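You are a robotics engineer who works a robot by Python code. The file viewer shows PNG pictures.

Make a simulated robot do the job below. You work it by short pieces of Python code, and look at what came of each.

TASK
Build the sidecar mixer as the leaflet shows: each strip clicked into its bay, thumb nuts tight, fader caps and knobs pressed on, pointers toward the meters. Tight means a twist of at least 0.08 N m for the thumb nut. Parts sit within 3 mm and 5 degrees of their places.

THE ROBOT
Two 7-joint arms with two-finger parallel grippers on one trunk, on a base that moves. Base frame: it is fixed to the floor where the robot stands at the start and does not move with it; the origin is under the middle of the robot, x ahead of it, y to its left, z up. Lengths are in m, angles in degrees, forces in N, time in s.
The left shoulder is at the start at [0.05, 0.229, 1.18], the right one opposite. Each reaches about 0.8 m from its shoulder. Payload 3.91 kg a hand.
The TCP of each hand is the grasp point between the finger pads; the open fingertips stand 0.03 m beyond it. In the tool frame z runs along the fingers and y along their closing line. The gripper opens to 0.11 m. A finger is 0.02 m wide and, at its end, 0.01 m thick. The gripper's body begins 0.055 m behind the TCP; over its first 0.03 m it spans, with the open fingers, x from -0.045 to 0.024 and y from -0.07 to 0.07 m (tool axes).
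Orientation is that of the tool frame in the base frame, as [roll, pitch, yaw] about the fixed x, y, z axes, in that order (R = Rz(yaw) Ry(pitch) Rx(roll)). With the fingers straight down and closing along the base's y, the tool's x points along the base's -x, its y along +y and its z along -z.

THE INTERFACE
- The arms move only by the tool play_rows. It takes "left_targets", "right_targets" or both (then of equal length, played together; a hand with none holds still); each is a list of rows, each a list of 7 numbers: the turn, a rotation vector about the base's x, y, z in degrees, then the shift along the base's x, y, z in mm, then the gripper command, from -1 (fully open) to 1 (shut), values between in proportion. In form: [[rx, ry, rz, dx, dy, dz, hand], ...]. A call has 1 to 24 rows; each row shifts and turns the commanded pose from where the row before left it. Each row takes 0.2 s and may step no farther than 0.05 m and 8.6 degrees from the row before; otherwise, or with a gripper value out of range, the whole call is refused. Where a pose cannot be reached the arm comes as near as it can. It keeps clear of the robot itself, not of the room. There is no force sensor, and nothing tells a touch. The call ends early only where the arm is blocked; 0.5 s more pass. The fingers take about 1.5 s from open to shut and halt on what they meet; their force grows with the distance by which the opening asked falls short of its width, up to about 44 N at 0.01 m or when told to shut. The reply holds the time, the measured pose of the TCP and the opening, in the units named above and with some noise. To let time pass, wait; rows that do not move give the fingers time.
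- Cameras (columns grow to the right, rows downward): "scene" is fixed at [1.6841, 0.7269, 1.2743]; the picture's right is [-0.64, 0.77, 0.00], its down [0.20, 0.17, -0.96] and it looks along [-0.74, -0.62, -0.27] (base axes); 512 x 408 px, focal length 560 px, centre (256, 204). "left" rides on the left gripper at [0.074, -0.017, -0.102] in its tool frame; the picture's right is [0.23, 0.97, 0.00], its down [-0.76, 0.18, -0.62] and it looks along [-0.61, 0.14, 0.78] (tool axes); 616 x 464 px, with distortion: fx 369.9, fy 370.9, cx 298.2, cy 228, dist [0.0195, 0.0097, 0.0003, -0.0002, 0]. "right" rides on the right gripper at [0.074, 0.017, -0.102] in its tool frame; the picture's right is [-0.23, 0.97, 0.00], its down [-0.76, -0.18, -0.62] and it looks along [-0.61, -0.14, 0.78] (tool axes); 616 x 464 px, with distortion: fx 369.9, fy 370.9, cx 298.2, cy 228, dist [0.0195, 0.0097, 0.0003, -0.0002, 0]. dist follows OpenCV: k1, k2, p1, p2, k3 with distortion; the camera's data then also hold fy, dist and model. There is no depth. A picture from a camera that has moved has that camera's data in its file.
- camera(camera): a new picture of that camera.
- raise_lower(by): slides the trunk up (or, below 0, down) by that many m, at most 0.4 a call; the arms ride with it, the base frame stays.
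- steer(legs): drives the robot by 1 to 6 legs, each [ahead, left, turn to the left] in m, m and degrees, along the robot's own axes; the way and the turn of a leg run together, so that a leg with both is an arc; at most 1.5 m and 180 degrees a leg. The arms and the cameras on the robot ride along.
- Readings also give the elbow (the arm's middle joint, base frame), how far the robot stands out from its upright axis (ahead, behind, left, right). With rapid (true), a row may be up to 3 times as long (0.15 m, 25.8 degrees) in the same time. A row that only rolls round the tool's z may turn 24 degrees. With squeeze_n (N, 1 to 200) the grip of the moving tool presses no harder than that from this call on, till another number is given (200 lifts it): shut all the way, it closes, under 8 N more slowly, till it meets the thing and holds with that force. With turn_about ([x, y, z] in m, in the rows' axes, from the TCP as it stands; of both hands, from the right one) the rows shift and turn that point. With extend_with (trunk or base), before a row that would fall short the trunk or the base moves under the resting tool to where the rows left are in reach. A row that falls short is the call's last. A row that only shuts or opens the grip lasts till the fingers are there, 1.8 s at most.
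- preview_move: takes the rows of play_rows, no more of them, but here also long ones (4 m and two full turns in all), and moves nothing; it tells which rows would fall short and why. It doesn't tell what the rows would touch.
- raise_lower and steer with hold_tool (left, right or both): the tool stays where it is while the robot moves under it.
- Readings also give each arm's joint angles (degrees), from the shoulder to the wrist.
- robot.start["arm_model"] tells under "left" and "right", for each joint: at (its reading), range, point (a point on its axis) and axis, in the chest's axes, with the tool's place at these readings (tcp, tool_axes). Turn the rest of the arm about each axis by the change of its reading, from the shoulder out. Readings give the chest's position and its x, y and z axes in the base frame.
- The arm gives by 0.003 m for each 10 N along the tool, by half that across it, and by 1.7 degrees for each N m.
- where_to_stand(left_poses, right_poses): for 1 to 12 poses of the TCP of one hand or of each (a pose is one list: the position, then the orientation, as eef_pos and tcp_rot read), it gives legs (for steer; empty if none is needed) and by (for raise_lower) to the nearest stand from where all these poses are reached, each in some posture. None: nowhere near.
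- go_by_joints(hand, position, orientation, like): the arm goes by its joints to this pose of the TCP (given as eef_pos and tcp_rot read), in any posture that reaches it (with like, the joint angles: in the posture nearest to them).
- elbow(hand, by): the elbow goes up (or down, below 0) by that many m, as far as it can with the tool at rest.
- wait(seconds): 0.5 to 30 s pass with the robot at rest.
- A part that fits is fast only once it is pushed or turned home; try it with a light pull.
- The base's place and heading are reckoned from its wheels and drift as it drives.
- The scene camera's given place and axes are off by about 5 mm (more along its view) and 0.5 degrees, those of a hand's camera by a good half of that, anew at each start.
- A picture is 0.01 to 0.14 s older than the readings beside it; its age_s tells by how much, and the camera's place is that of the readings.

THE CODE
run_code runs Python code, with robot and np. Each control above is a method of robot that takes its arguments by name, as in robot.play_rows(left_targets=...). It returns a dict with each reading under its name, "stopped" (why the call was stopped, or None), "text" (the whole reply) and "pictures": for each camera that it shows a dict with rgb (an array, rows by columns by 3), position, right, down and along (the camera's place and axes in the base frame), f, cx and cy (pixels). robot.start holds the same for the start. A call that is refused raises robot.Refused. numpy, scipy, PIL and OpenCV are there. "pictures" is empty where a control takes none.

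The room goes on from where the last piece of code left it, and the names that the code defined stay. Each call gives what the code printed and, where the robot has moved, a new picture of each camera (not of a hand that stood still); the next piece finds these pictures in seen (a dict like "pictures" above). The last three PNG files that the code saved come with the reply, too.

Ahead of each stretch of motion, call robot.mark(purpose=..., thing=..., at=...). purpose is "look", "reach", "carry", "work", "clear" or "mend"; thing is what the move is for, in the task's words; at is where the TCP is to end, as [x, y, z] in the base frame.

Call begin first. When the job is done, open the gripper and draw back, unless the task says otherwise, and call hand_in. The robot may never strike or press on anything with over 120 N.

Request:
begin()

```text
The code runs in /workdir/runs/start0.
time: 0.0
left_eef_pos: [0.4745, 0.1209, 1.123]
left_tcp_rot: [179.9, 0.0, -180.0]
left_opening: 0.11
left_joint angles: [108.9, 30.7, -92.2, 90.6, -73.6, 97.2, -119.3]
left_elbow: [0.3122, 0.3709, 1.271]
right_eef_pos: [0.3092, -0.1693, 1.1987]
right_tcp_rot: [179.9, 0.1, -180.0]
right_opening: 0.1099
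right_joint angles: [105.7, 44.8, -62.9, 120.5, -58.4, 115.2, -94.3]
right_elbow: [0.2694, -0.4347, 1.252]
trunk travel left (down, up): [-0.4, 0.103]
robot x, y, heading: [0.0006, 0.0027, 0.1]
stands out: [0.521, 0.295, 0.432, 0.504]
chest position: [-0.0002, -0.0007, 1.1813]
chest axes: [[1.0, 0.0, 0.0], [0.0, 1.0, 0.0], [0.0, 0.0, 1.0]]
at 0 s; pictures: scene, right, left
```

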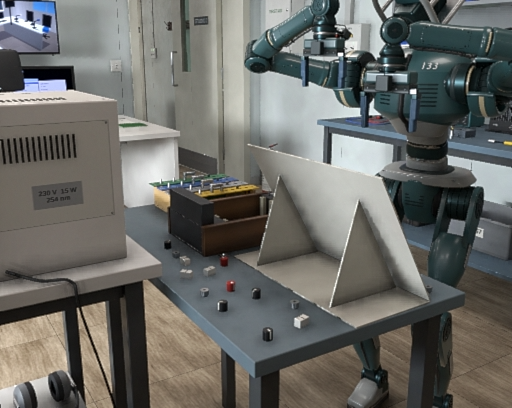

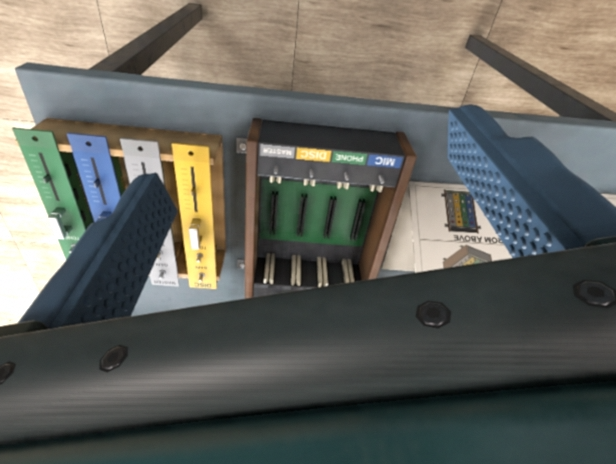

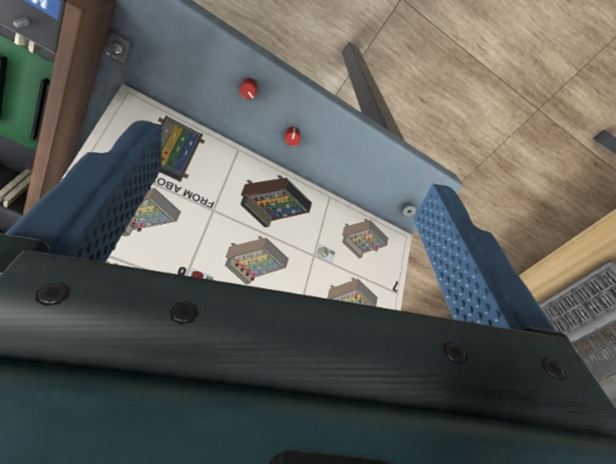

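```python
import numpy as np, cv2, json
from PIL import Image
s=robot.start
print(s.keys())
print(s['text'])
for k,v in s['pictures'].items():
    print(k,{a:b for a,b in v.items() if a!='rgb'})
print(json.dumps(s['arm_model'],default=str))
def up(img,name,box=None,sc=3):
    a=img
    if box: a=img[box[1]:box[3],box[0]:box[2]]
    a=cv2.resize(a,None,fx=sc,fy=sc,interpolation=cv2.INTER_CUBIC)
    Image.fromarray(a).save(name)
up(s['pictures']['scene']['rgb'],'a.png',(120,130,480,390),4)
up(s['pictures']['right']['rgb'][::-1,::-1],'b.png',(60,130,616,430),3)
up(s['pictures']['left']['rgb'][::-1,::-1],'c.png',(130,130,616,464),3)
```

```text
dict_keys(['stopped', 'text', 'time', 'left_eef_pos', 'left_tcp_rot', 'left_opening', 'left_joint angles', 'left_elbow', 'right_eef_pos', 'right_tcp_rot', 'right_opening', 'right_joint angles', 'right_elbow', 'trunk travel left (down, up)', 'robot x, y, heading', 'stands out', 'chest position', 'chest axes', 'pictures', 'arm_model'])
time: 0.0
left_eef_pos: [0.4745, 0.1209, 1.123]
left_tcp_rot: [179.9, 0.0, -180.0]
left_opening: 0.11
left_joint angles: [108.9, 30.7, -92.2, 90.6, -73.6, 97.2, -119.3]
left_elbow: [0.3122, 0.3709, 1.271]
right_eef_pos: [0.3092, -0.1693, 1.1987]
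right_tcp_rot: [179.9, 0.1, -180.0]
right_opening: 0.1099
right_joint angles: [105.7, 44.8, -62.9, 120.5, -58.4, 115.2, -94.3]
right_elbow: [0.2694, -0.4347, 1.252]
trunk travel left (down, up): [-0.4, 0.103]
robot x, y, heading: [0.0006, 0.0027, 0.1]
stands out: [0.521, 0.295, 0.432, 0.504]
chest position: [-0.0002, -0.0007, 1.1813]
chest axes: [[1.0, 0.0, 0.0], [0.0, 1.0, 0.0], [0.0, 0.0, 1.0]]
scene {'position': array([1.6841, 0.7269, 1.2743]), 'right': array([-0.6437,  0.7653,  0.    ]), 'down': array([ 0.2039,  0.1715, -0.9639]), 'along': array([-0.7376, -0.6204, -0.2664]), 'f': 560.5, 'cx': 256.0, 'cy': 204.0, 'age_s': 0.032}
right {'position': array([ 0.2346, -0.1544,  1.3032]), 'right': array([2.278e-01, 9.737e-01, 6.000e-04]), 'down': array([ 0.7615, -0.1785,  0.6232]), 'along': array([ 0.6069, -0.1415, -0.7821]), 'f': 369.9, 'cx': 298.2, 'cy': 228.0, 'fy': 370.9, 'dist': array([ 0.0195,  0.0097,  0.0003, -0.0002,  0.    ]), 'model': 'radial', 'age_s': 0.015}
left {'position': array([0.401 , 0.1039, 1.2234]), 'right': array([-0.2263,  0.974 ,  0.    ]), 'down': array([0.7618, 0.1769, 0.6232]), 'along': array([ 0.607 ,  0.1411, -0.7821]), 'f': 369.9, 'cx': 298.2, 'cy': 228.0, 'fy': 370.9, 'dist': array([ 0.0195,  0.0097,  0.0003, -0.0002,  0.    ]), 'model': 'radial', 'age_s': 0.032}
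{"left": {"at": [108.88, 30.69, -92.2, 90.62, -73.63, 97.2, -119.31], "range": [[-66.0, 170.0], [-23.0, 147.0], [-147.0, 147.0], [2.0, 144.0], [-164.0, 164.0], [-115.0, 115.0], [-172.0, 172.0]], "point": [[0.05, 0.1646, 0.0], [0.05, 0.229, 0.0], [0.1257, 0.2765, 0.0259], [0.3121, 0.37, 0.0888], [0.3752, 0.297, 0.1065], [0.4744, 0.1206, 0.1321], [0.4744, 0.1206, 0.0771]], "axis": [[0.0, -1.0, 0.0], [-0.3236, 0.0, 0.9462], [-0.8137, -0.5103, -0.2783], [0.3048, 0.0331, -0.9519], [-0.4861, 0.8648, -0.1256], [0.8717, 0.49, 0.0], [-0.0002, 0.0002, 1.0]], "slides": [false, false, false, false, false, false, false], "tcp": [0.4744, 0.1205, -0.0579], "tool_axes": [[-1.0, -0.0005, -0.0002], [-0.0005, 1.0, -0.0002], [0.0002, -0.0002, -1.0]]}, "right": {"at": [105.66, 44.83, -62.9, 120.51, -58.45, 115.16, -94.29], "range": [[-66.0, 170.0], [-23.0, 147.0], [-147.0, 147.0], [2.0, 144.0], [-164.0, 164.0], [-115.0, 115.0], [-172.0, 172.0]], "point": [[0.05, -0.1646, 0.0], [0.05, -0.229, 0.0], [0.1135, -0.2946, 0.0178], [0.2713, -0.4349, 0.0715], [0.2945, -0.3541, 0.1219], [0.3084, -0.1701, 0.209], [0.3084, -0.17, 0.154]], "axis": [[0.0, -1.0, 0.0], [0.2699, 0.0, -0.9629], [0.6829, -0.705, 0.1914], [-0.5495, -0.3231, 0.7705], [0.068, 0.9019, 0.4267], [-0.9972, 0.0754, -0.0004], [0.0005, 0.0016, -1.0]], "slides": [false, false, false, false, false, false, false], "tcp": [0.3085, -0.1698, 0.019], "tool_axes": [[-1.0, 0.0006, -0.0005], [0.0006, 1.0, 0.0016], [0.0005, 0.0016, -1.0]]}}
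at 0 s; pictures: a.png, b.png, c.png
```

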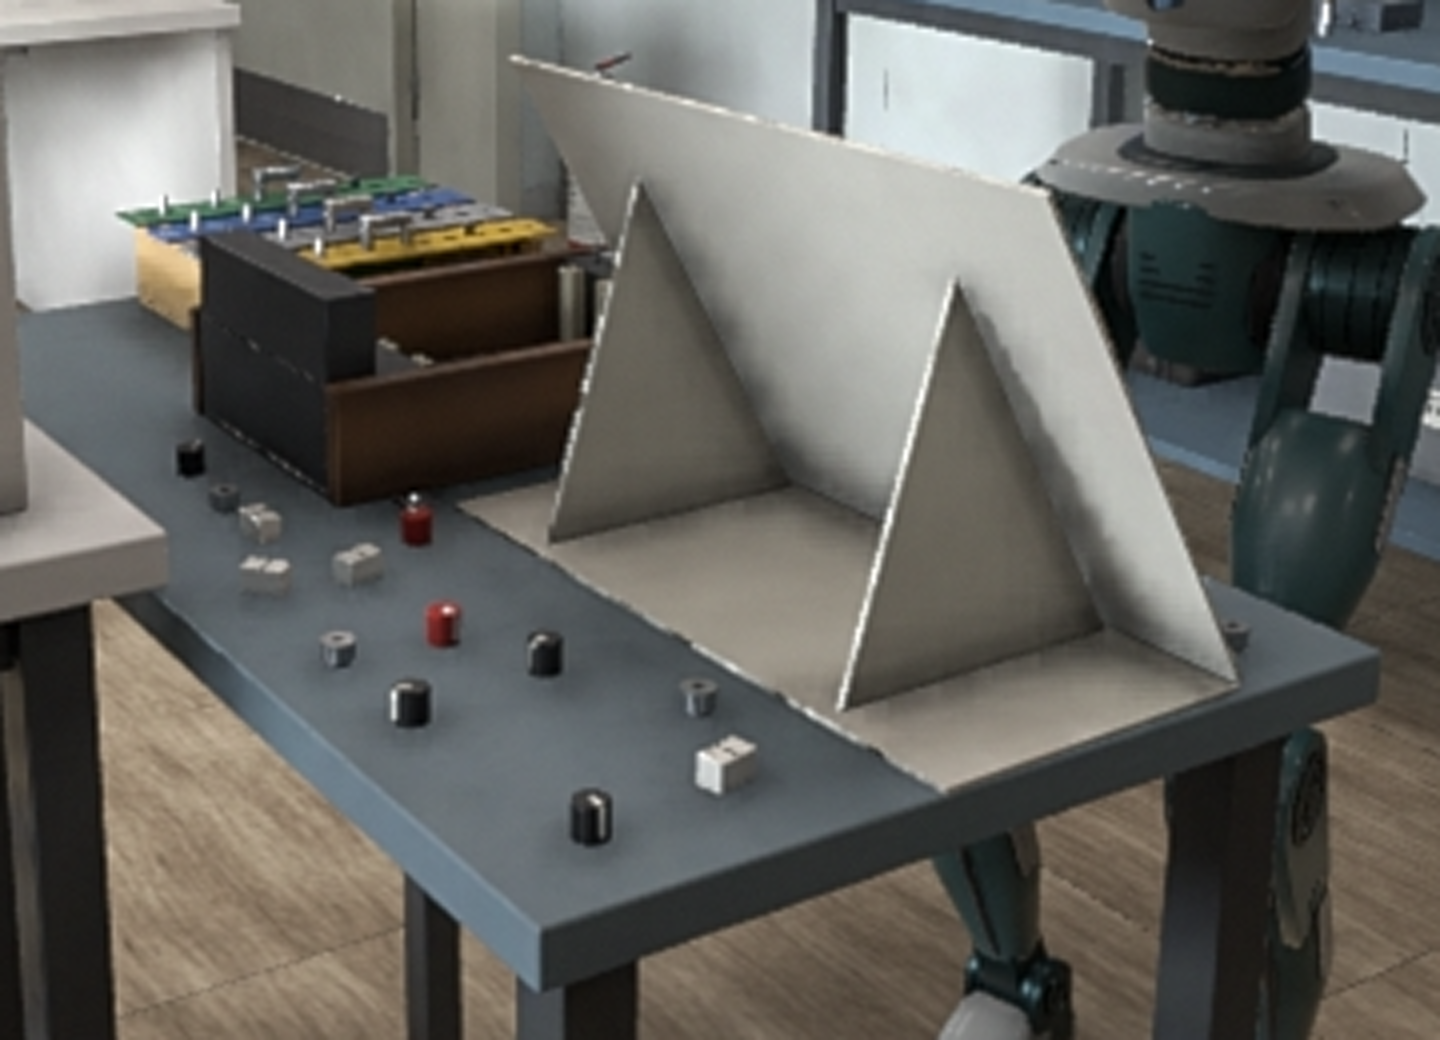

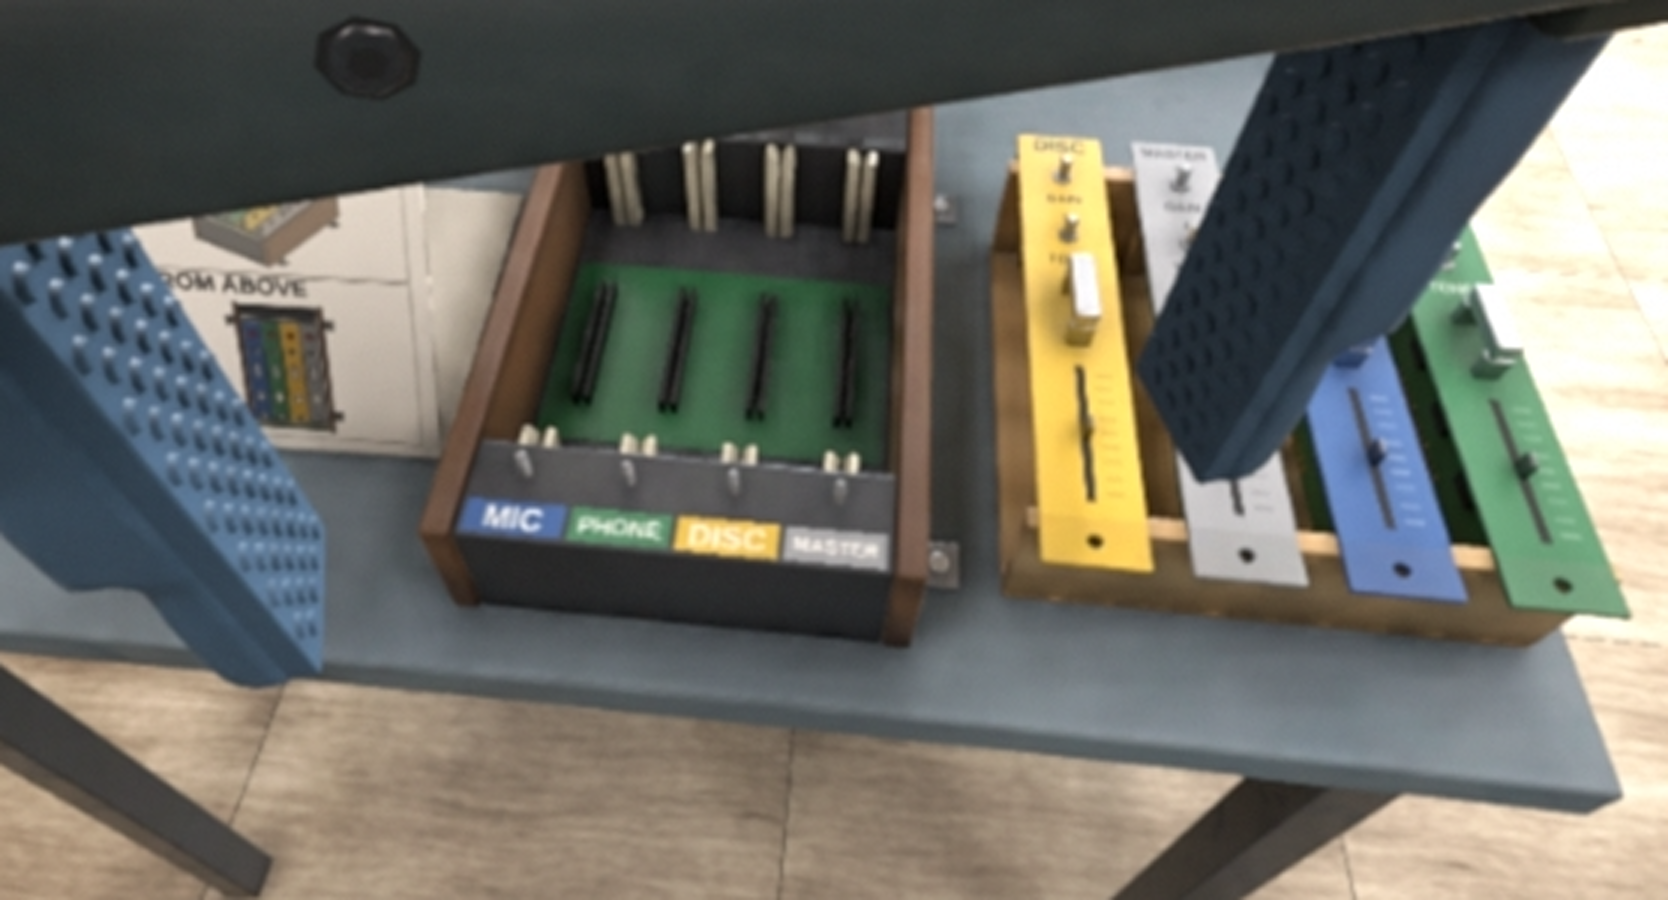

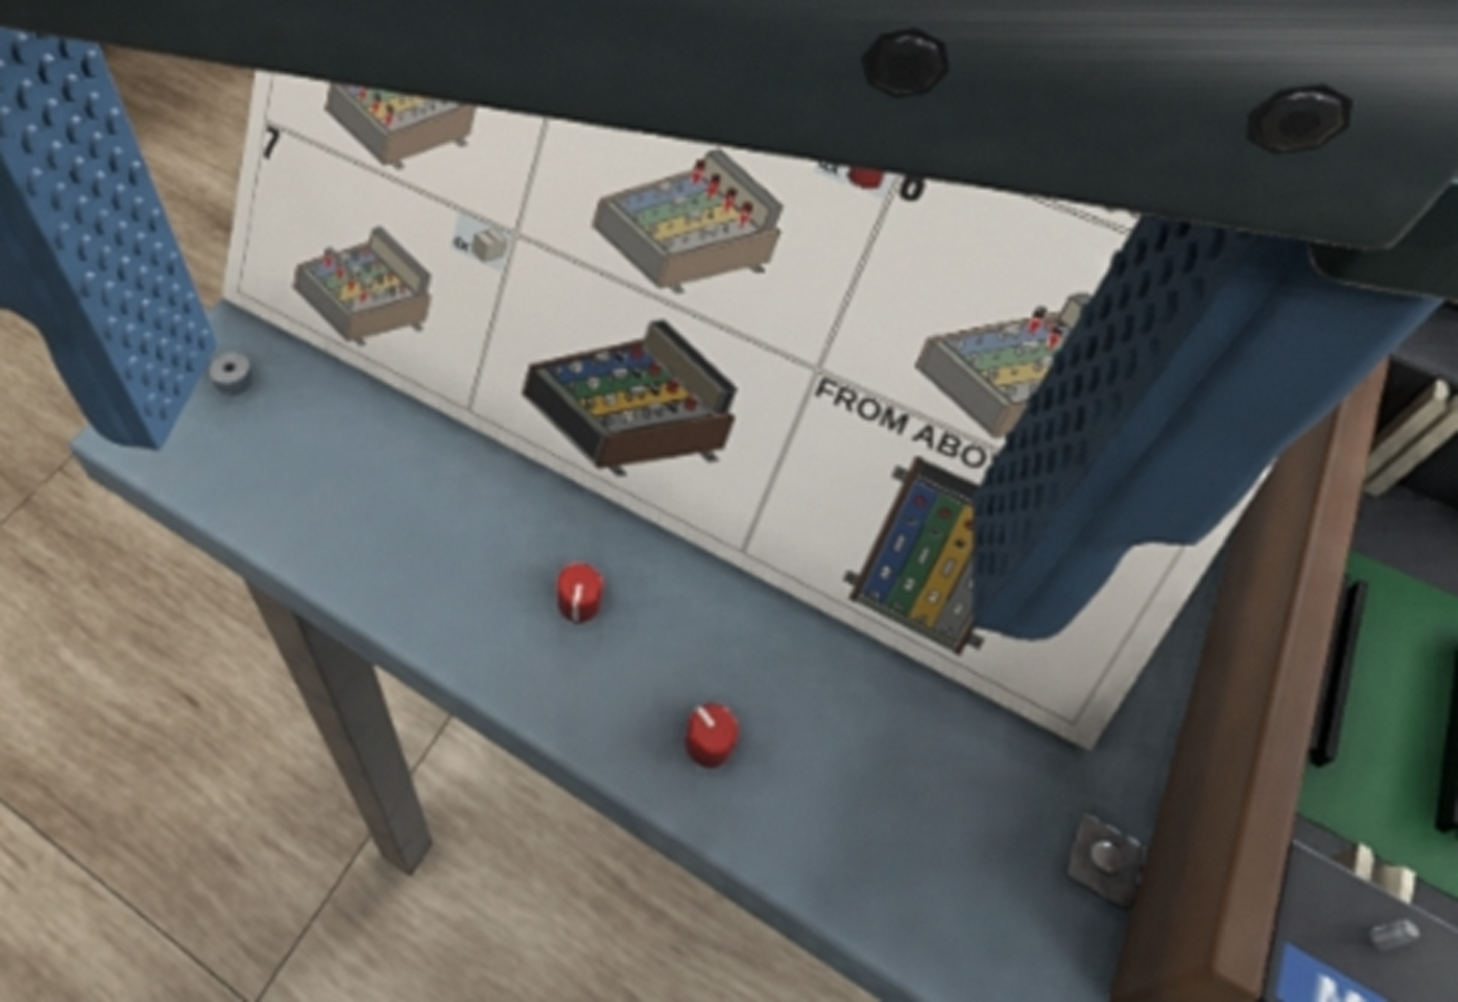

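```python
from scipy.spatial.transform import Rotation as Rot
def ray(p,u,v):
    fy=p.get('fy',p['f'])
    if 'dist' in p:
        K=np.array([[p['f'],0,p['cx']],[0,fy,p['cy']],[0,0,1.]])
        xy=cv2.undistortPoints(np.array([[[u,v]]],float),K,np.array(p['dist']))[0,0]
    else: xy=np.array([(u-p['cx'])/p['f'],(v-p['cy'])/fy])
    d=xy[0]*np.array(p['right'])+xy[1]*np.array(p['down'])+np.array(p['along'])
    return np.array(p['position']),d/np.linalg.norm(d)
def onz(p,u,v,z):
    o,d=ray(p,u,v); return o+d*(z-o[2])/d[2]
def proj(p,X):
    X=np.atleast_2d(np.array(X,float))-p['position']
    c=np.stack([X@p['right'],X@p['down'],X@p['along']],1)
    x=c[:,0]/c[:,2];y=c[:,1]/c[:,2]
    if 'dist' in p:
        k1,k2,p1,p2,k3=p['dist'];r2=x*x+y*y;g=1+k1*r2+k2*r2*r2+k3*r2**3
        x,y=x*g+2*p1*x*y+p2*(r2+2*x*x), y*g+p1*(r2+2*y*y)+2*p2*x*y
    return np.stack([p['f']*x+p['cx'],p.get('fy',p['f'])*y+p['cy']],1)
def tri(obs):
    A=np.zeros((3,3));b=np.zeros(3);R=[]
    for p,u,v in obs:
        o,d=ray(p,u,v);M=np.eye(3)-np.outer(d,d);A+=M;b+=M@o;R.append((o,M))
    X=np.linalg.solve(A,b)
    return X,[round(float(np.linalg.norm(M@(X-o)))*1000,1) for o,M in R]
np.set_printoptions(precision=4,suppress=True,linewidth=160)
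P0=s['pictures']
S,Rr,L=P0['scene'],P0['right'],P0['left']
# nut near the table corner
print('nut',tri([(S,120+1236/4,130+628/4),(L,409,210)]))
print('table corner',tri([(S,120+1378/4,130+648/4),(L,461,185)]))
print('leaflet corner',tri([(S,120+1238/4,130+686/4),(L,411,234)]))
print('stud1',tri([(Rr,382,179),(L,20,22)]))
up(P0['right']['rgb'],'b.png',(230,110,430,300),7)
```

```text
nut (array([0.6565, 0.3197, 0.8102]), [0.2, 0.2])
table corner (array([0.6095, 0.3758, 0.7993]), [0.0, 0.0])
leaflet corner (array([0.7019, 0.343 , 0.8019]), [1.4, 1.4])
stud1 (array([ 0.5119, -0.104 ,  0.8752]), [0.9, 0.9])
at 0 s; pictures: b.png
```

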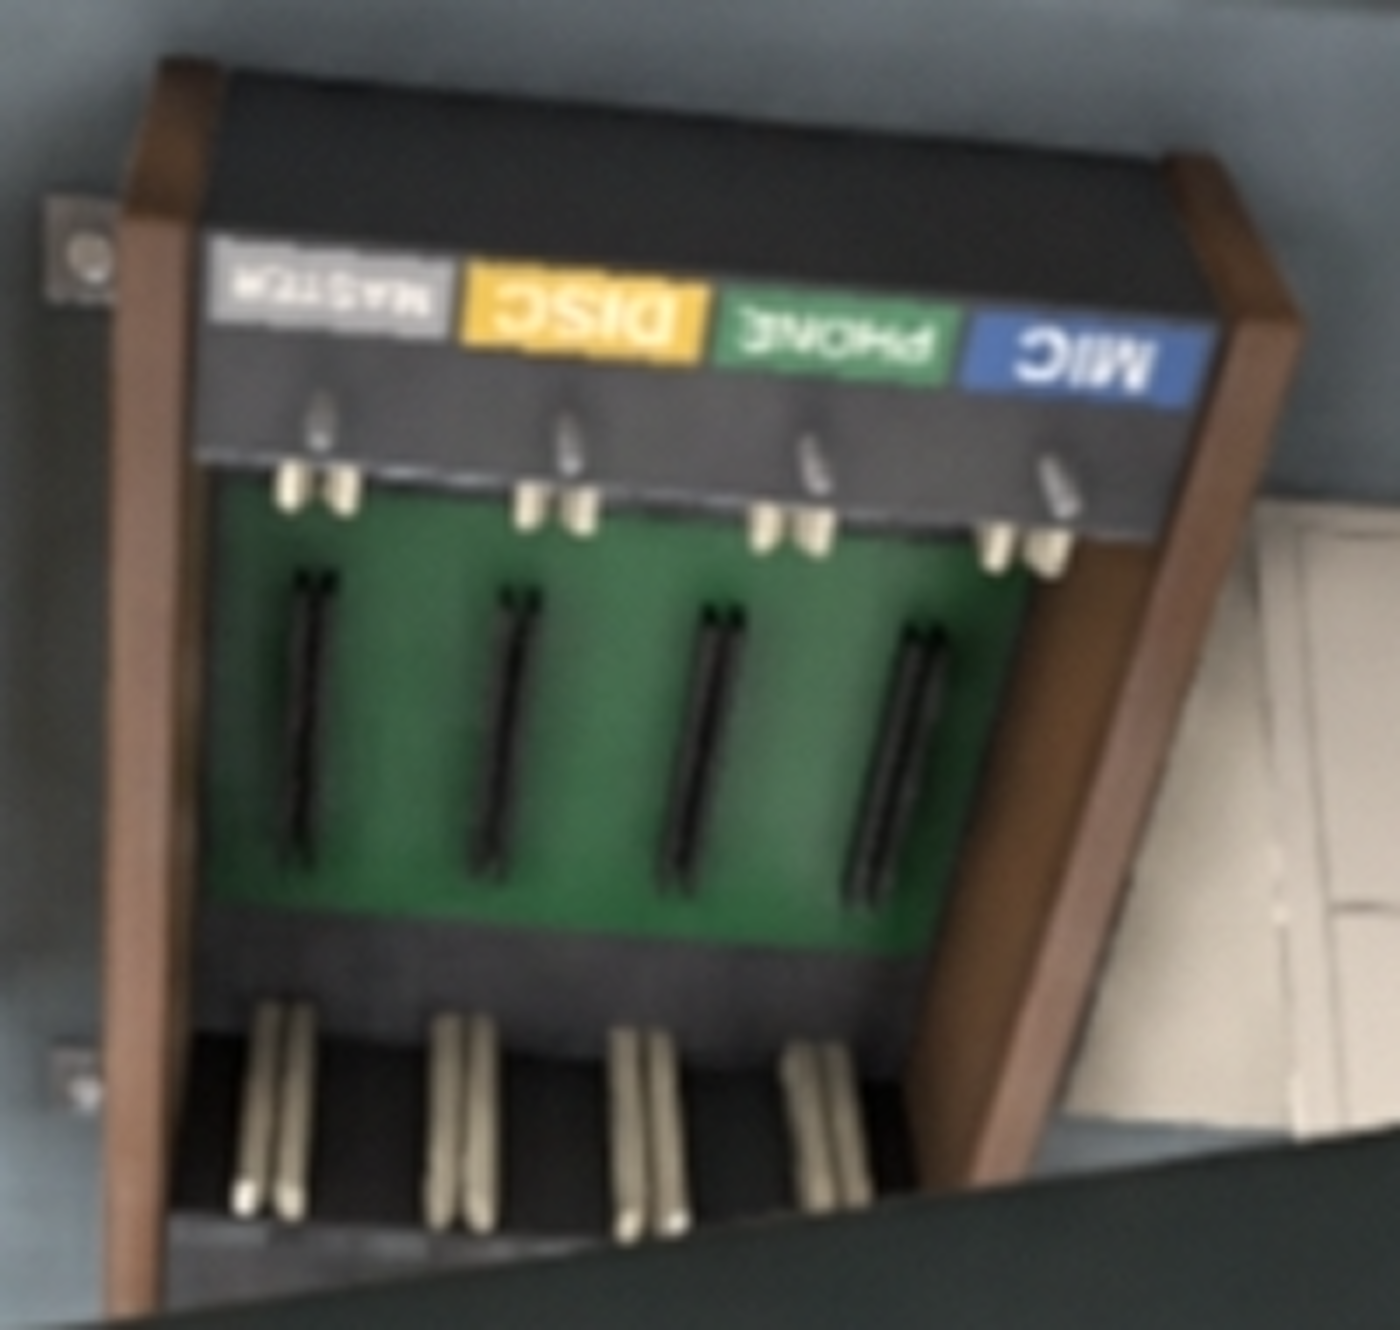

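```python
def ortho(p,z,x0,x1,y0,y1,res=0.001,name=None,grid=0.05):
    xs=np.arange(x1,x0,-res);ys=np.arange(y1,y0,-res)
    X,Y=np.meshgrid(xs,ys,indexing='ij')
    uv=proj(p,np.stack([X.ravel(),Y.ravel(),np.full(X.size,z)],1)).reshape(*X.shape,2).astype(np.float32)
    im=cv2.remap(np.ascontiguousarray(p['rgb']),uv[...,0],uv[...,1],cv2.INTER_CUBIC)
    if grid:
        for x in np.arange(np.ceil(x0/grid)*grid,x1,grid):
            r=int(round((x1-x)/res));cv2.line(im,(0,r),(12,r),(255,0,255),1);cv2.putText(im,'%.3f'%x,(14,r+4),0,0.4,(255,0,255),1)
            for y in np.arange(np.ceil(y0/grid)*grid,y1,grid):
                c=int(round((y1-y)/res));cv2.drawMarker(im,(c,r),(255,0,255),cv2.MARKER_CROSS,5)
        for y in np.arange(np.ceil(y0/grid)*grid,y1,grid):
            c=int(round((y1-y)/res));cv2.putText(im,'%.3f'%y,(c-20,12),0,0.4,(255,0,255),1)
    if name: Image.fromarray(im).save(name)
    return im
ortho(S,0.80,0.3,1.15,-0.6,0.45,0.0008,'a.png')
ortho(Rr,0.865,0.3,0.85,-0.55,0.1,0.0005,'b.png')
ortho(L,0.80,0.4,0.9,-0.15,0.45,0.0005,'c.png')
sp={'k_black_a':(191,460),'nut_a':(224,497),'cap_a':(260,522),'cap_b':(265,574),'cap_c':(358,564),'red_a':(417,525),'red_b':(443,624),'nut_b':(338,648),'black_b':(545,654),'black_c':(410,703),'nut_c':(699,696),'cap_d':(726,766),'black_d':(592,817)}
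for k,(u,v) in sp.items(): print(k,onz(S,120+u/4-.375,130+v/4-.375,0.808))
for k,(u,v) in {'corner':(541,930),'base1':(945,792),'base2':(460,504),'framefar':(338,502)}.items(): print(k,onz(S,120+u/4-.375,130+v/4-.375,0.8))
```

```text
k_black_a [ 0.8229 -0.284   0.808 ]
nut_a [ 0.8537 -0.2197  0.808 ]
cap_a [ 0.8679 -0.1734  0.808 ]
cap_b [ 0.9193 -0.1143  0.808 ]
cap_c [ 0.8769 -0.0858  0.808 ]
red_a [ 0.8135 -0.1013  0.808 ]
red_b [0.9063 0.0042 0.808 ]
nut_b [ 0.9617 -0.0159  0.808 ]
black_b [0.9007 0.0677 0.808 ]
black_c [0.9839 0.0544 0.808 ]
nut_c [0.89   0.1543 0.808 ]
cap_d [0.9397 0.2057 0.808 ]
black_d [1.0141 0.1892 0.808 ]
corner [1.0861 0.2216 0.8   ]
base1 [0.8847 0.2851 0.8   ]
base2 [ 0.757  -0.1194  0.8   ]
framefar [ 0.8014 -0.1775  0.8   ]
at 0 s; pictures: a.png, b.png, c.png
```

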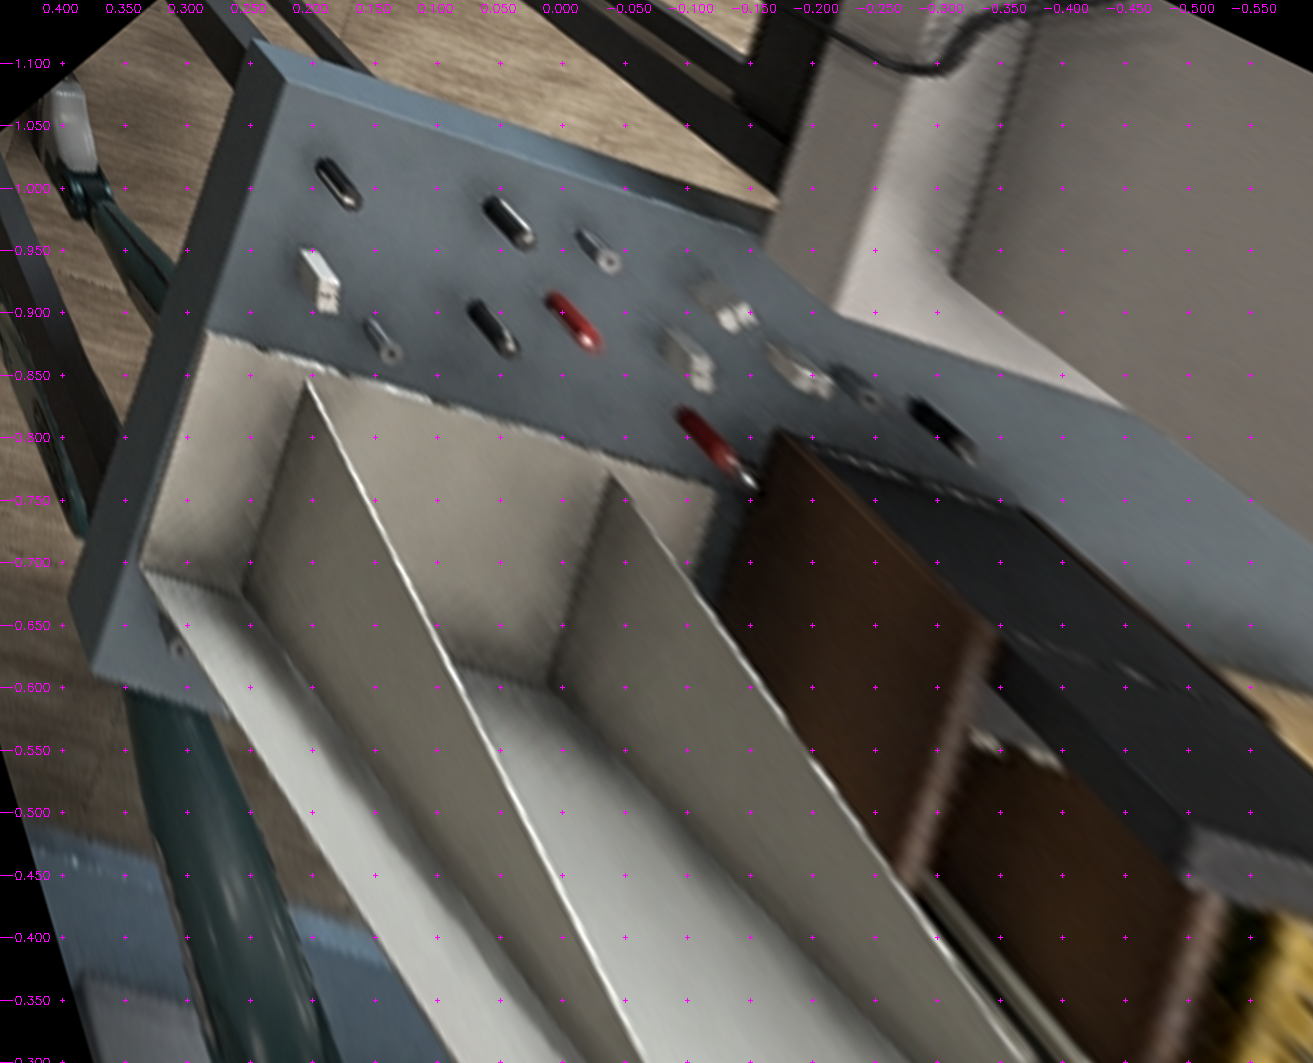

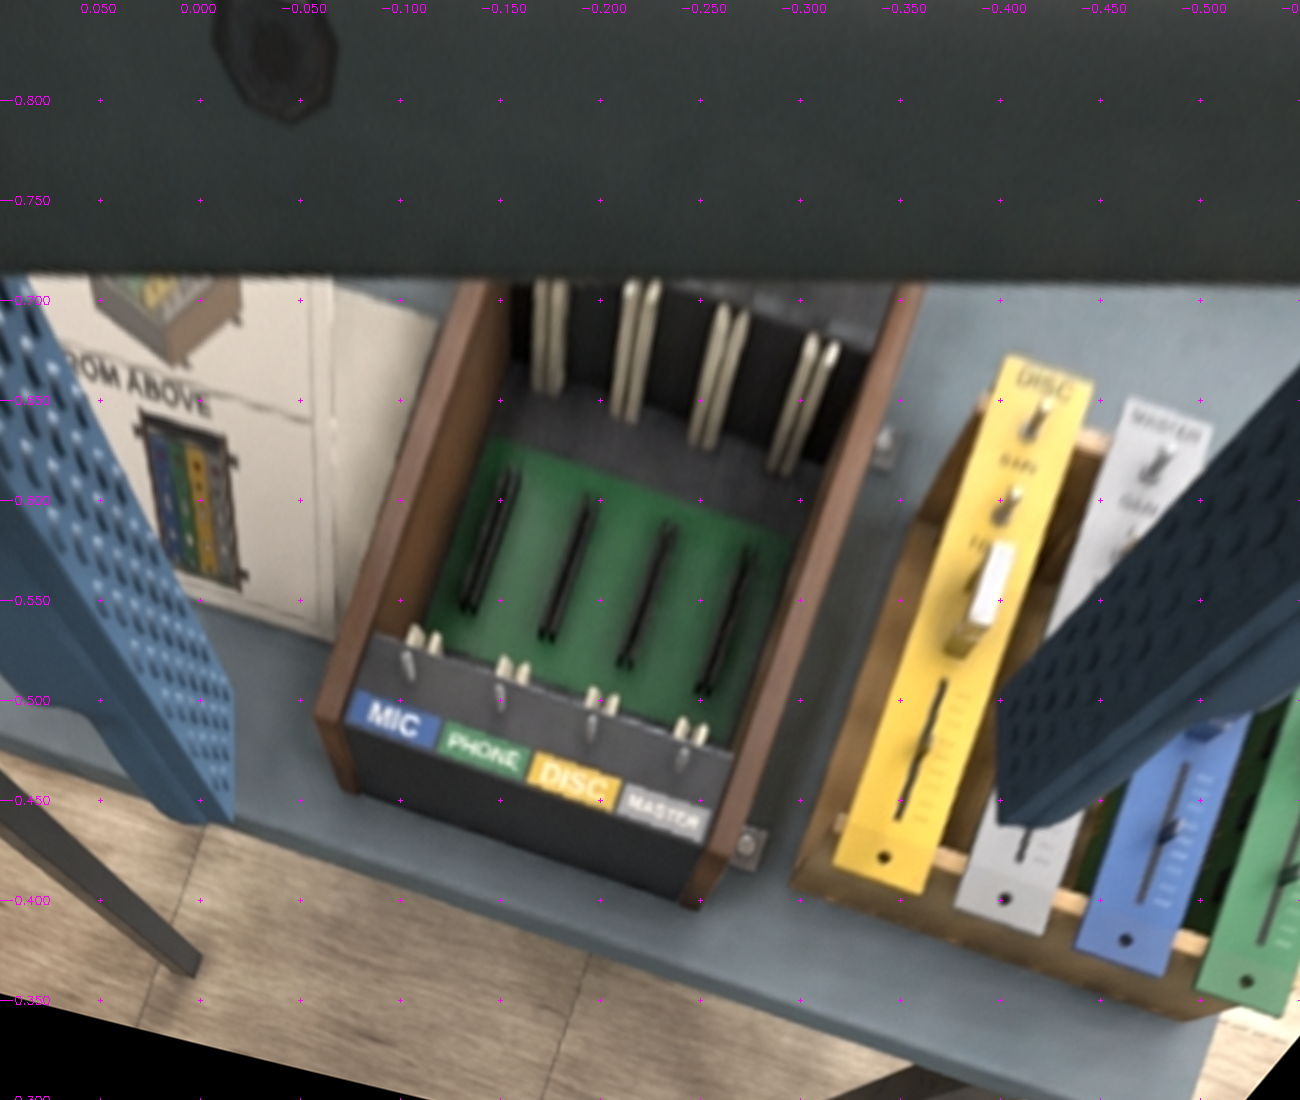

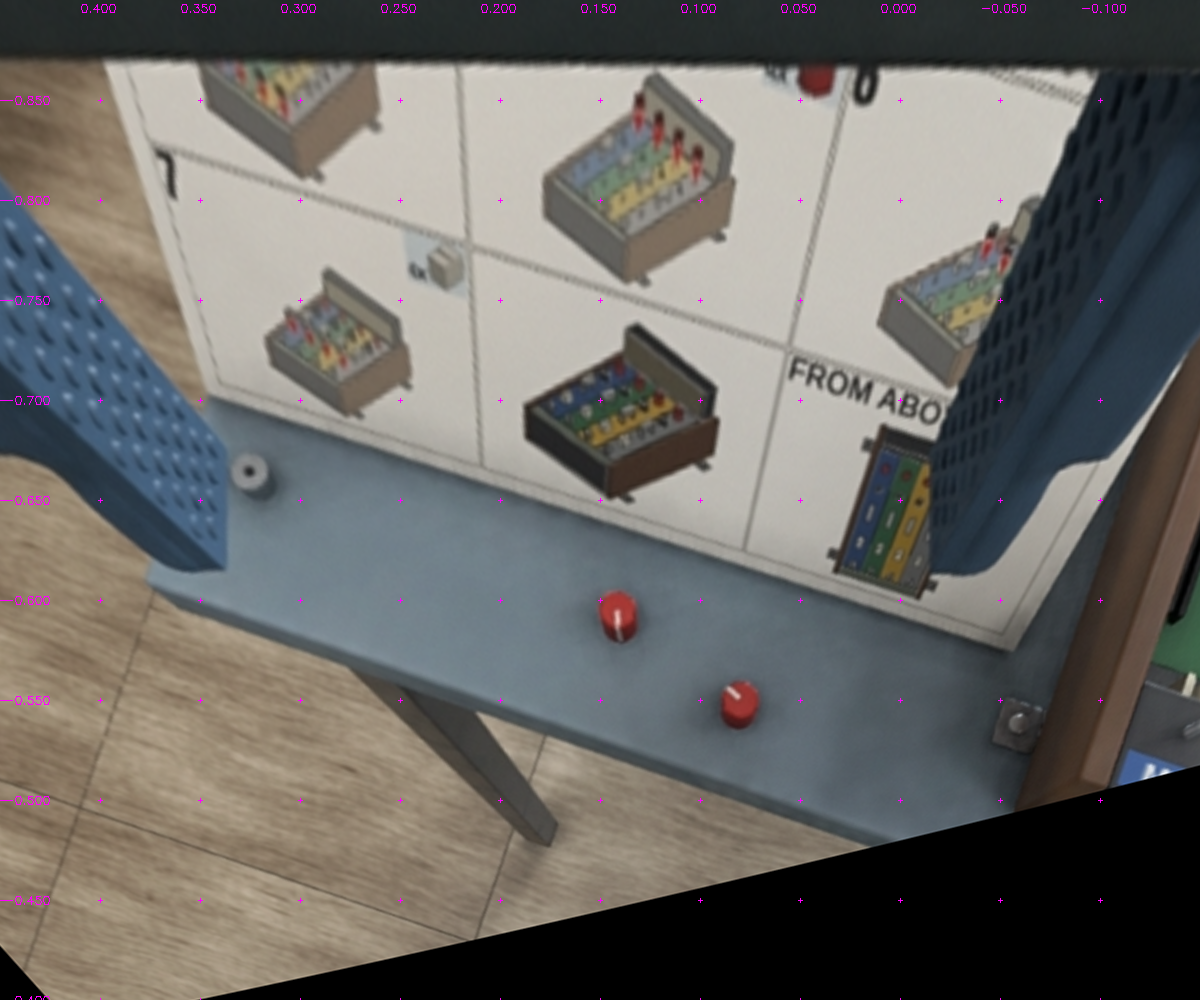

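```python
TH=np.radians(-17.7);O=np.array([0.6095,0.3758,0]);U=np.array([np.cos(TH),np.sin(TH),0]);V=np.array([-np.sin(TH),np.cos(TH),0]);Z=np.array([0,0,1.])
def T2B(u,v,z): return O+u*U+v*V+z*Z
def B2T(X): X=np.array(X)-O; return np.array([X@U,X@V,X@Z])
def onplane(p,u,v,X0,n):
    o,d=ray(p,u,v);return o+d*((X0-o)@n)/(d@n)
def sx(u,v): return 120+u/4-.375,130+v/4-.375
print('top-left',B2T(onplane(S,*sx(1050,193),T2B(0,-0.003,0),V)))
print('top-right',B2T(onplane(S,*sx(514,60),T2B(0,-0.427,0),V)))
print('bridge',B2T(onplane(S,*sx(328,302),T2B(0,-0.475,0),V)),B2T(onplane(S,*sx(374,290),T2B(0,-0.475,0),V)),B2T(onplane(S,*sx(330,385),T2B(0,-0.468,0),V)))
for k,(u,v) in sp.items():
    X=onz(S,*sx(u,v),0.808);X[2]=0.835
    r1=robot.where_to_stand(left_poses=[list(X)+[180,0,180-17.7]])
    r2=robot.where_to_stand(right_poses=[list(X)+[180,0,180-17.7]])
    print(k,B2T(X),r1['text'],'|',r2['text'])
up(S['rgb'],'a.png',None,3)
```

```text
top-left [ 0.2478 -0.003   1.0659]
top-right [ 0.2522 -0.427   1.0631]
bridge [ 0.351  -0.475   0.9225] [ 0.3205 -0.475   0.9253] [ 0.3546 -0.468   0.8741]
k_black_a [ 0.4039 -0.5637  0.835 ] legs: [[0.225, -0.075, 0.0], [0.0, 0.0, -60.0]]
by: -0.1 | legs: [[0.3, 0.075, 0.0]]
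by: -0.1
nut_a [ 0.4137 -0.493   0.835 ] legs: [[0.225, -0.075, 0.0], [0.0, 0.0, -60.0]]
by: -0.1 | legs: [[0.225, 0.0, 0.0], [0.0, 0.0, 30.0]]
by: -0.1
cap_a [ 0.4132 -0.4446  0.835 ] legs: [[0.225, 0.0, 0.0], [0.0, 0.0, -60.0]]
by: -0.1 | legs: [[0.225, 0.0, 0.0], [0.0, 0.0, 30.0]]
by: -0.1
cap_b [ 0.4441 -0.3727  0.835 ] legs: [[0.225, -0.075, 0.0], [0.0, 0.0, -60.0]]
by: -0.1 | legs: [[0.3, 0.15, 0.0], [0.0, 0.0, 30.0]]
by: -0.1
cap_c [ 0.3951 -0.3585  0.835 ] legs: [[0.3, 0.0, 0.0], [0.0, 0.0, -30.0]]
by: -0.1 | legs: [[0.3, 0.15, 0.0], [0.0, 0.0, 15.0]]
by: -0.1
red_a [ 0.3394 -0.3925  0.835 ] legs: [[0.3, -0.075, 0.0], [0.0, 0.0, -15.0]]
by: -0.1 | legs: [[0.3, 0.15, 0.0]]
by: 0.0
red_b [ 0.3957 -0.2637  0.835 ] legs: [[0.3, 0.0, 0.0], [0.0, 0.0, -30.0]]
by: -0.1 | legs: [[0.3, 0.225, 0.0], [0.0, 0.0, 30.0]]
by: 0.0
nut_b [ 0.4546 -0.2661  0.835 ] legs: [[0.3, 0.15, 0.0], [0.0, 0.0, -60.0]]
by: -0.1 | legs: [[0.3, 0.15, 0.0], [0.0, 0.0, 60.0]]
by: 0.0
black_b [ 0.3711 -0.205   0.835 ] legs: [[0.3, 0.0, 0.0], [0.0, 0.0, -30.0]]
by: -0.1 | legs: [[0.3, 0.225, 0.0], [0.0, 0.0, 30.0]]
by: 0.0
black_c [ 0.4544 -0.1924  0.835 ] legs: [[0.3, 0.15, 0.0], [0.0, 0.0, -60.0]]
by: -0.1 | legs: [[0.3, 0.15, 0.0], [0.0, 0.0, 60.0]]
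by: 0.0
nut_c [ 0.3346 -0.1257  0.835 ] legs: [[0.3, 0.0, 0.0], [0.0, 0.0, -15.0]]
by: -0.1 | legs: [[0.3, 0.225, 0.0], [0.0, 0.0, 30.0]]
by: 0.0
cap_d [ 0.3663 -0.0617  0.835 ] legs: [[0.3, 0.0, 0.0], [0.0, 0.0, -30.0]]
by: -0.1 | legs: [[0.3, 0.375, 0.0], [0.0, 0.0, 30.0]]
by: -0.1
black_d [ 0.4422 -0.0548  0.835 ] legs: [[0.3, 0.15, 0.0], [0.0, 0.0, -60.0]]
by: -0.1 | legs: [[0.6, 0.675, 0.0]]
by: 0.0
at 0 s; pictures: scene, a.png
```

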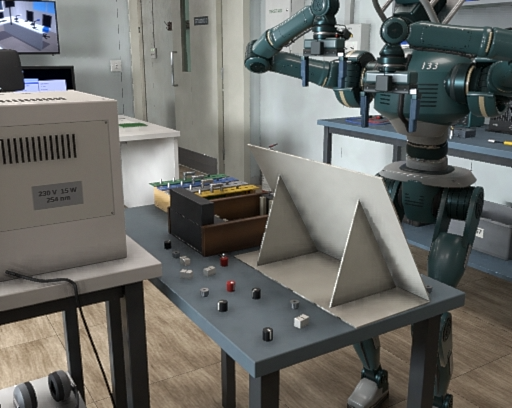

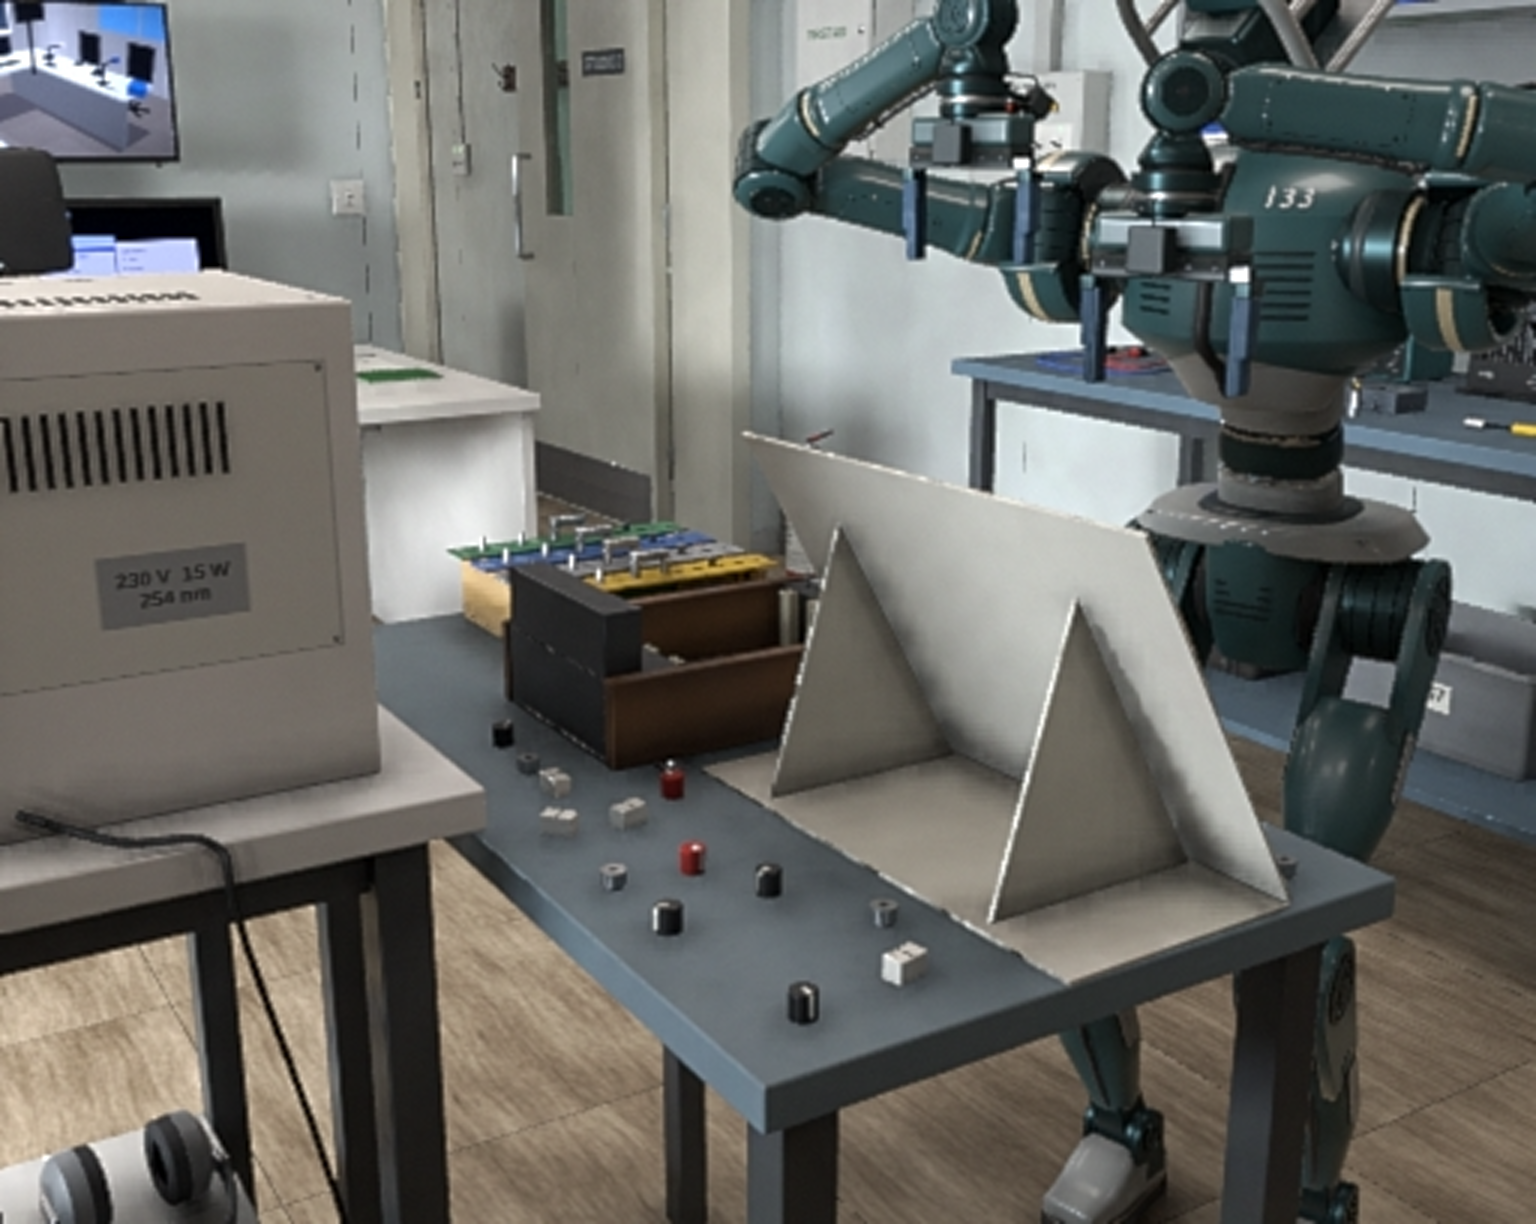

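```python
import time,pickle
def Rrpy(r): return Rot.from_euler('xyz',r,degrees=True)
def Rdown(yaw): return Rrpy([180,0,180+yaw])   # fingers down, camera on the -heading side
last=dict(s)
CMD={h:[np.array(s[h+'_eef_pos'],float),Rrpy(s[h+'_tcp_rot']),-1.0] for h in('left','right')}
LOG=[]
def meas(h,r=None):
    r=r or last
    return np.array(r[h+'_eef_pos'],float),Rrpy(r[h+'_tcp_rot'])
def gcmd(w): return float(np.clip(1-2*w/0.11,-1,1))
def plan(h,wps,step=0.04,astep=7.0,ease=True,start=None):
    """wps: list of (pos,Rot,grip); returns absolute poses, one per row"""
    pts=[tuple(start or CMD[h])]+[(np.array(p,float),R,g) for p,R,g in wps]
    seg=[max(np.linalg.norm(b[0]-a[0])/step,np.degrees((b[1]*a[1].inv()).magnitude())/astep,1e-6) for a,b in zip(pts,pts[1:])]
    cum=np.r_[0,np.cumsum(seg)];tot=cum[-1]
    if ease and tot>1.5:
        n=int(np.ceil(tot+1));w=np.ones(n);w[0]=w[-1]=0.5
    else:
        n=max(1,int(np.ceil(tot-1e-6)));w=np.ones(n)
    ss=np.cumsum(w)/w.sum()*tot;out=[]
    for x in ss:
        i=min(np.searchsorted(cum,x-1e-9)-1,len(seg)-1);i=max(i,0);f=np.clip((x-cum[i])/seg[i],0,1);a,b=pts[i],pts[i+1]
        out.append((a[0]+f*(b[0]-a[0]),Rot.from_rotvec(f*(b[1]*a[1].inv()).as_rotvec())*a[1],a[2]+f*(b[2]-a[2])))
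    return out
def torows(h,poses):
    a=CMD[h];rows=[]
    for b in poses:
        rows.append([float(x) for x in np.r_[np.degrees((b[1]*a[1].inv()).as_rotvec()),(b[0]-a[0])*1000,np.clip(b[2],-1,1)]]);a=b
    return rows
def report(h):
    p,R=meas(h);e=(p-CMD[h][0])*1000;er=np.degrees((R*CMD[h][1].inv()).as_rotvec())
    print(h,'t',last['time'],'pos',p,'T',B2T(p),'err mm',e.round(1),'deg',er.round(2),'open',last[h+'_opening'],'q',last[h+'_joint angles'],'elbowT',B2T(last[h+'_elbow']).round(3),'stop',last['stopped'])
def play(left=None,right=None,quiet=False,**kw):
    global last
    d={h:list(p) for h,p in(('left',left),('right',right)) if p}
    n=max(len(p) for p in d.values())
    for h in d: d[h]+= [d[h][-1]]*(n-len(d[h]))
    for i in range(0,n,24):
        r=robot.play_rows(**{h+'_targets':torows(h,p[i:i+24]) for h,p in d.items()},**kw)
        last=r
        for h,p in d.items(): CMD[h]=list(p[i:i+24][-1])
        LOG.append({k:v for k,v in r.items() if k!='pictures'})
        if r['stopped']:
            print('STOPPED',r['text']);break
    if not quiet:
        for h in d: report(h)
    return r
def preview(h,poses):
    print(robot.preview_move(**{h+'_targets':torows(h,poses)})['text'])
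PICS=[]
def snap(c,tag=''):
    r=robot.camera(camera=c);p=dict(r['pictures'][c]);p['tag']=tag;p['cam']=c
    p['rd']={k:v for k,v in r.items() if k!='pictures'}
    PICS.append(p);return p
r=robot.camera(camera='left');print(r['text'],r.keys())
# pose for reading
Rl=Rot.from_euler('z',-17.7-17,degrees=True)*Rot.from_euler('y',-42,degrees=True)*Rdown(0)
camT=T2B(-0.16,-0.215,1.20)
pl=camT-Rl.apply([0.074,-0.017,-0.102])
def fakecam(h,p,R):
    q=dict(P0[h]);p0,R0=meas(h,s);D=R*R0.inv()
    q['position']=p+D.apply(q['position']-p0)
    for k in('right','down','along'): q[k]=D.apply(q[k])
    return q
corn=[T2B(0.098,-0.003,0.8),T2B(0.098,-0.427,0.8),T2B(0.25,-0.003,1.065),T2B(0.25,-0.427,1.065)]
for pitch in (30,36,42):
  for yw in (0,8,17):
    Rl=Rot.from_euler('z',-17.7-yw,degrees=True)*Rot.from_euler('y',-pitch,degrees=True)*Rdown(0)
    pl=camT-Rl.apply([0.074,-0.017,-0.102])
    print(pitch,yw,pl,proj(fakecam('left',pl,Rl),corn).round().tolist())
```

```text
taken dict_keys(['stopped', 'text', 'taken', 'pictures'])
30 0 [0.5065 0.2008 1.1487] [[481.0, 10.0], [71.0, -113.0], [414.0, 275.0], [42.0, 210.0]]
30 8 [0.5028 0.185  1.1487] [[532.0, -10.0], [122.0, -67.0], [472.0, 276.0], [108.0, 229.0]]
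30 17 [0.496  0.1681 1.1487] [[599.0, -45.0], [172.0, -29.0], [548.0, 274.0], [172.0, 244.0]]
36 0 [0.511  0.1994 1.161 ] [[508.0, -46.0], [58.0, -197.0], [420.0, 238.0], [50.0, 168.0]]
36 8 [0.507 0.183 1.161] [[567.0, -71.0], [118.0, -138.0], [479.0, 240.0], [116.0, 188.0]]
36 17 [0.4999 0.1654 1.161 ] [[649.0, -116.0], [174.0, -93.0], [556.0, 240.0], [180.0, 204.0]]
42 0 [0.5143 0.1983 1.1737] [[544.0, -115.0], [36.0, -311.0], [428.0, 202.0], [55.0, 125.0]]
42 8 [0.5101 0.1815 1.1737] [[615.0, -148.0], [109.0, -230.0], [488.0, 204.0], [122.0, 146.0]]
42 17 [0.5027 0.1634 1.1737] [[722.0, -211.0], [173.0, -171.0], [567.0, 205.0], [187.0, 164.0]]
at 0 s; pictures: none, as the robot has not moved
```

```python
camT=T2B(-0.18,-0.235,1.20)
Rl=Rot.from_euler('z',-17.7-6,degrees=True)*Rot.from_euler('y',-38,degrees=True)*Rdown(0)
pl=camT-Rl.apply([0.074,-0.017,-0.102])
print(pl,proj(fakecam('left',pl,Rl),corn).round().tolist())
ps=plan('left',[(pl,Rl,-1)])
preview('left',ps)
robot.mark(purpose='look',thing='leaflet',at=list(pl))
play(left=ps)
def snap(c,tag=''):
    r=robot.camera(camera=c);p=dict(r['pictures'][c]);p['tag']=tag;p['cam']=c
    if c!='scene': p['cmd']=(CMD[c][0].copy(),CMD[c][1]);p['meas']=meas(c)
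    PICS.append(p);return p
def snapavg(c,tag='',n=4):
    ps=[robot.camera(camera=c)['pictures'][c] for i in range(n)]
    p=dict(ps[0]);p['rgb']=np.mean([q['rgb'] for q in ps],0).round().astype(np.uint8)
    for k in('position','right','down','along'): p[k]=np.mean([q[k] for q in ps],0)
    p['tag']=tag;p['cam']=c;p['all']=[q['position'] for q in ps]
    if c!='scene': p['cmd']=(CMD[c][0].copy(),CMD[c][1]);p['meas']=meas(c)
    PICS.append(p);return p
L1=snapavg('left','leaflet',6);print(L1['all'])
up(L1['rgb'][::-1,::-1],'a.png',(60,130,616,464),3)
```

```text
[0.4843 0.1735 1.1652] [[568.0, -61.0], [133.0, -145.0], [474.0, 234.0], [127.0, 179.0]]
every row is in reach
left t 2.0 pos [0.4823 0.1734 1.1639] T [-0.0596 -0.2315  1.1639] err mm [-2.  -0.1 -1.3] deg [-0.12 -0.27  0.1 ] open 0.11 q [108.3, 55.7, -85.4, 117.2, -96.2, 73.1, -138.5] elbowT [-0.39  -0.021  1.241] stop None
[array([0.366 , 0.206 , 1.1988]), array([0.366 , 0.206 , 1.1988]), array([0.366 , 0.206 , 1.1988]), array([0.366 , 0.206 , 1.1988]), array([0.366 , 0.206 , 1.1988]), array([0.366 , 0.206 , 1.1988])]
at 2 s; pictures: scene, left, a.png
```

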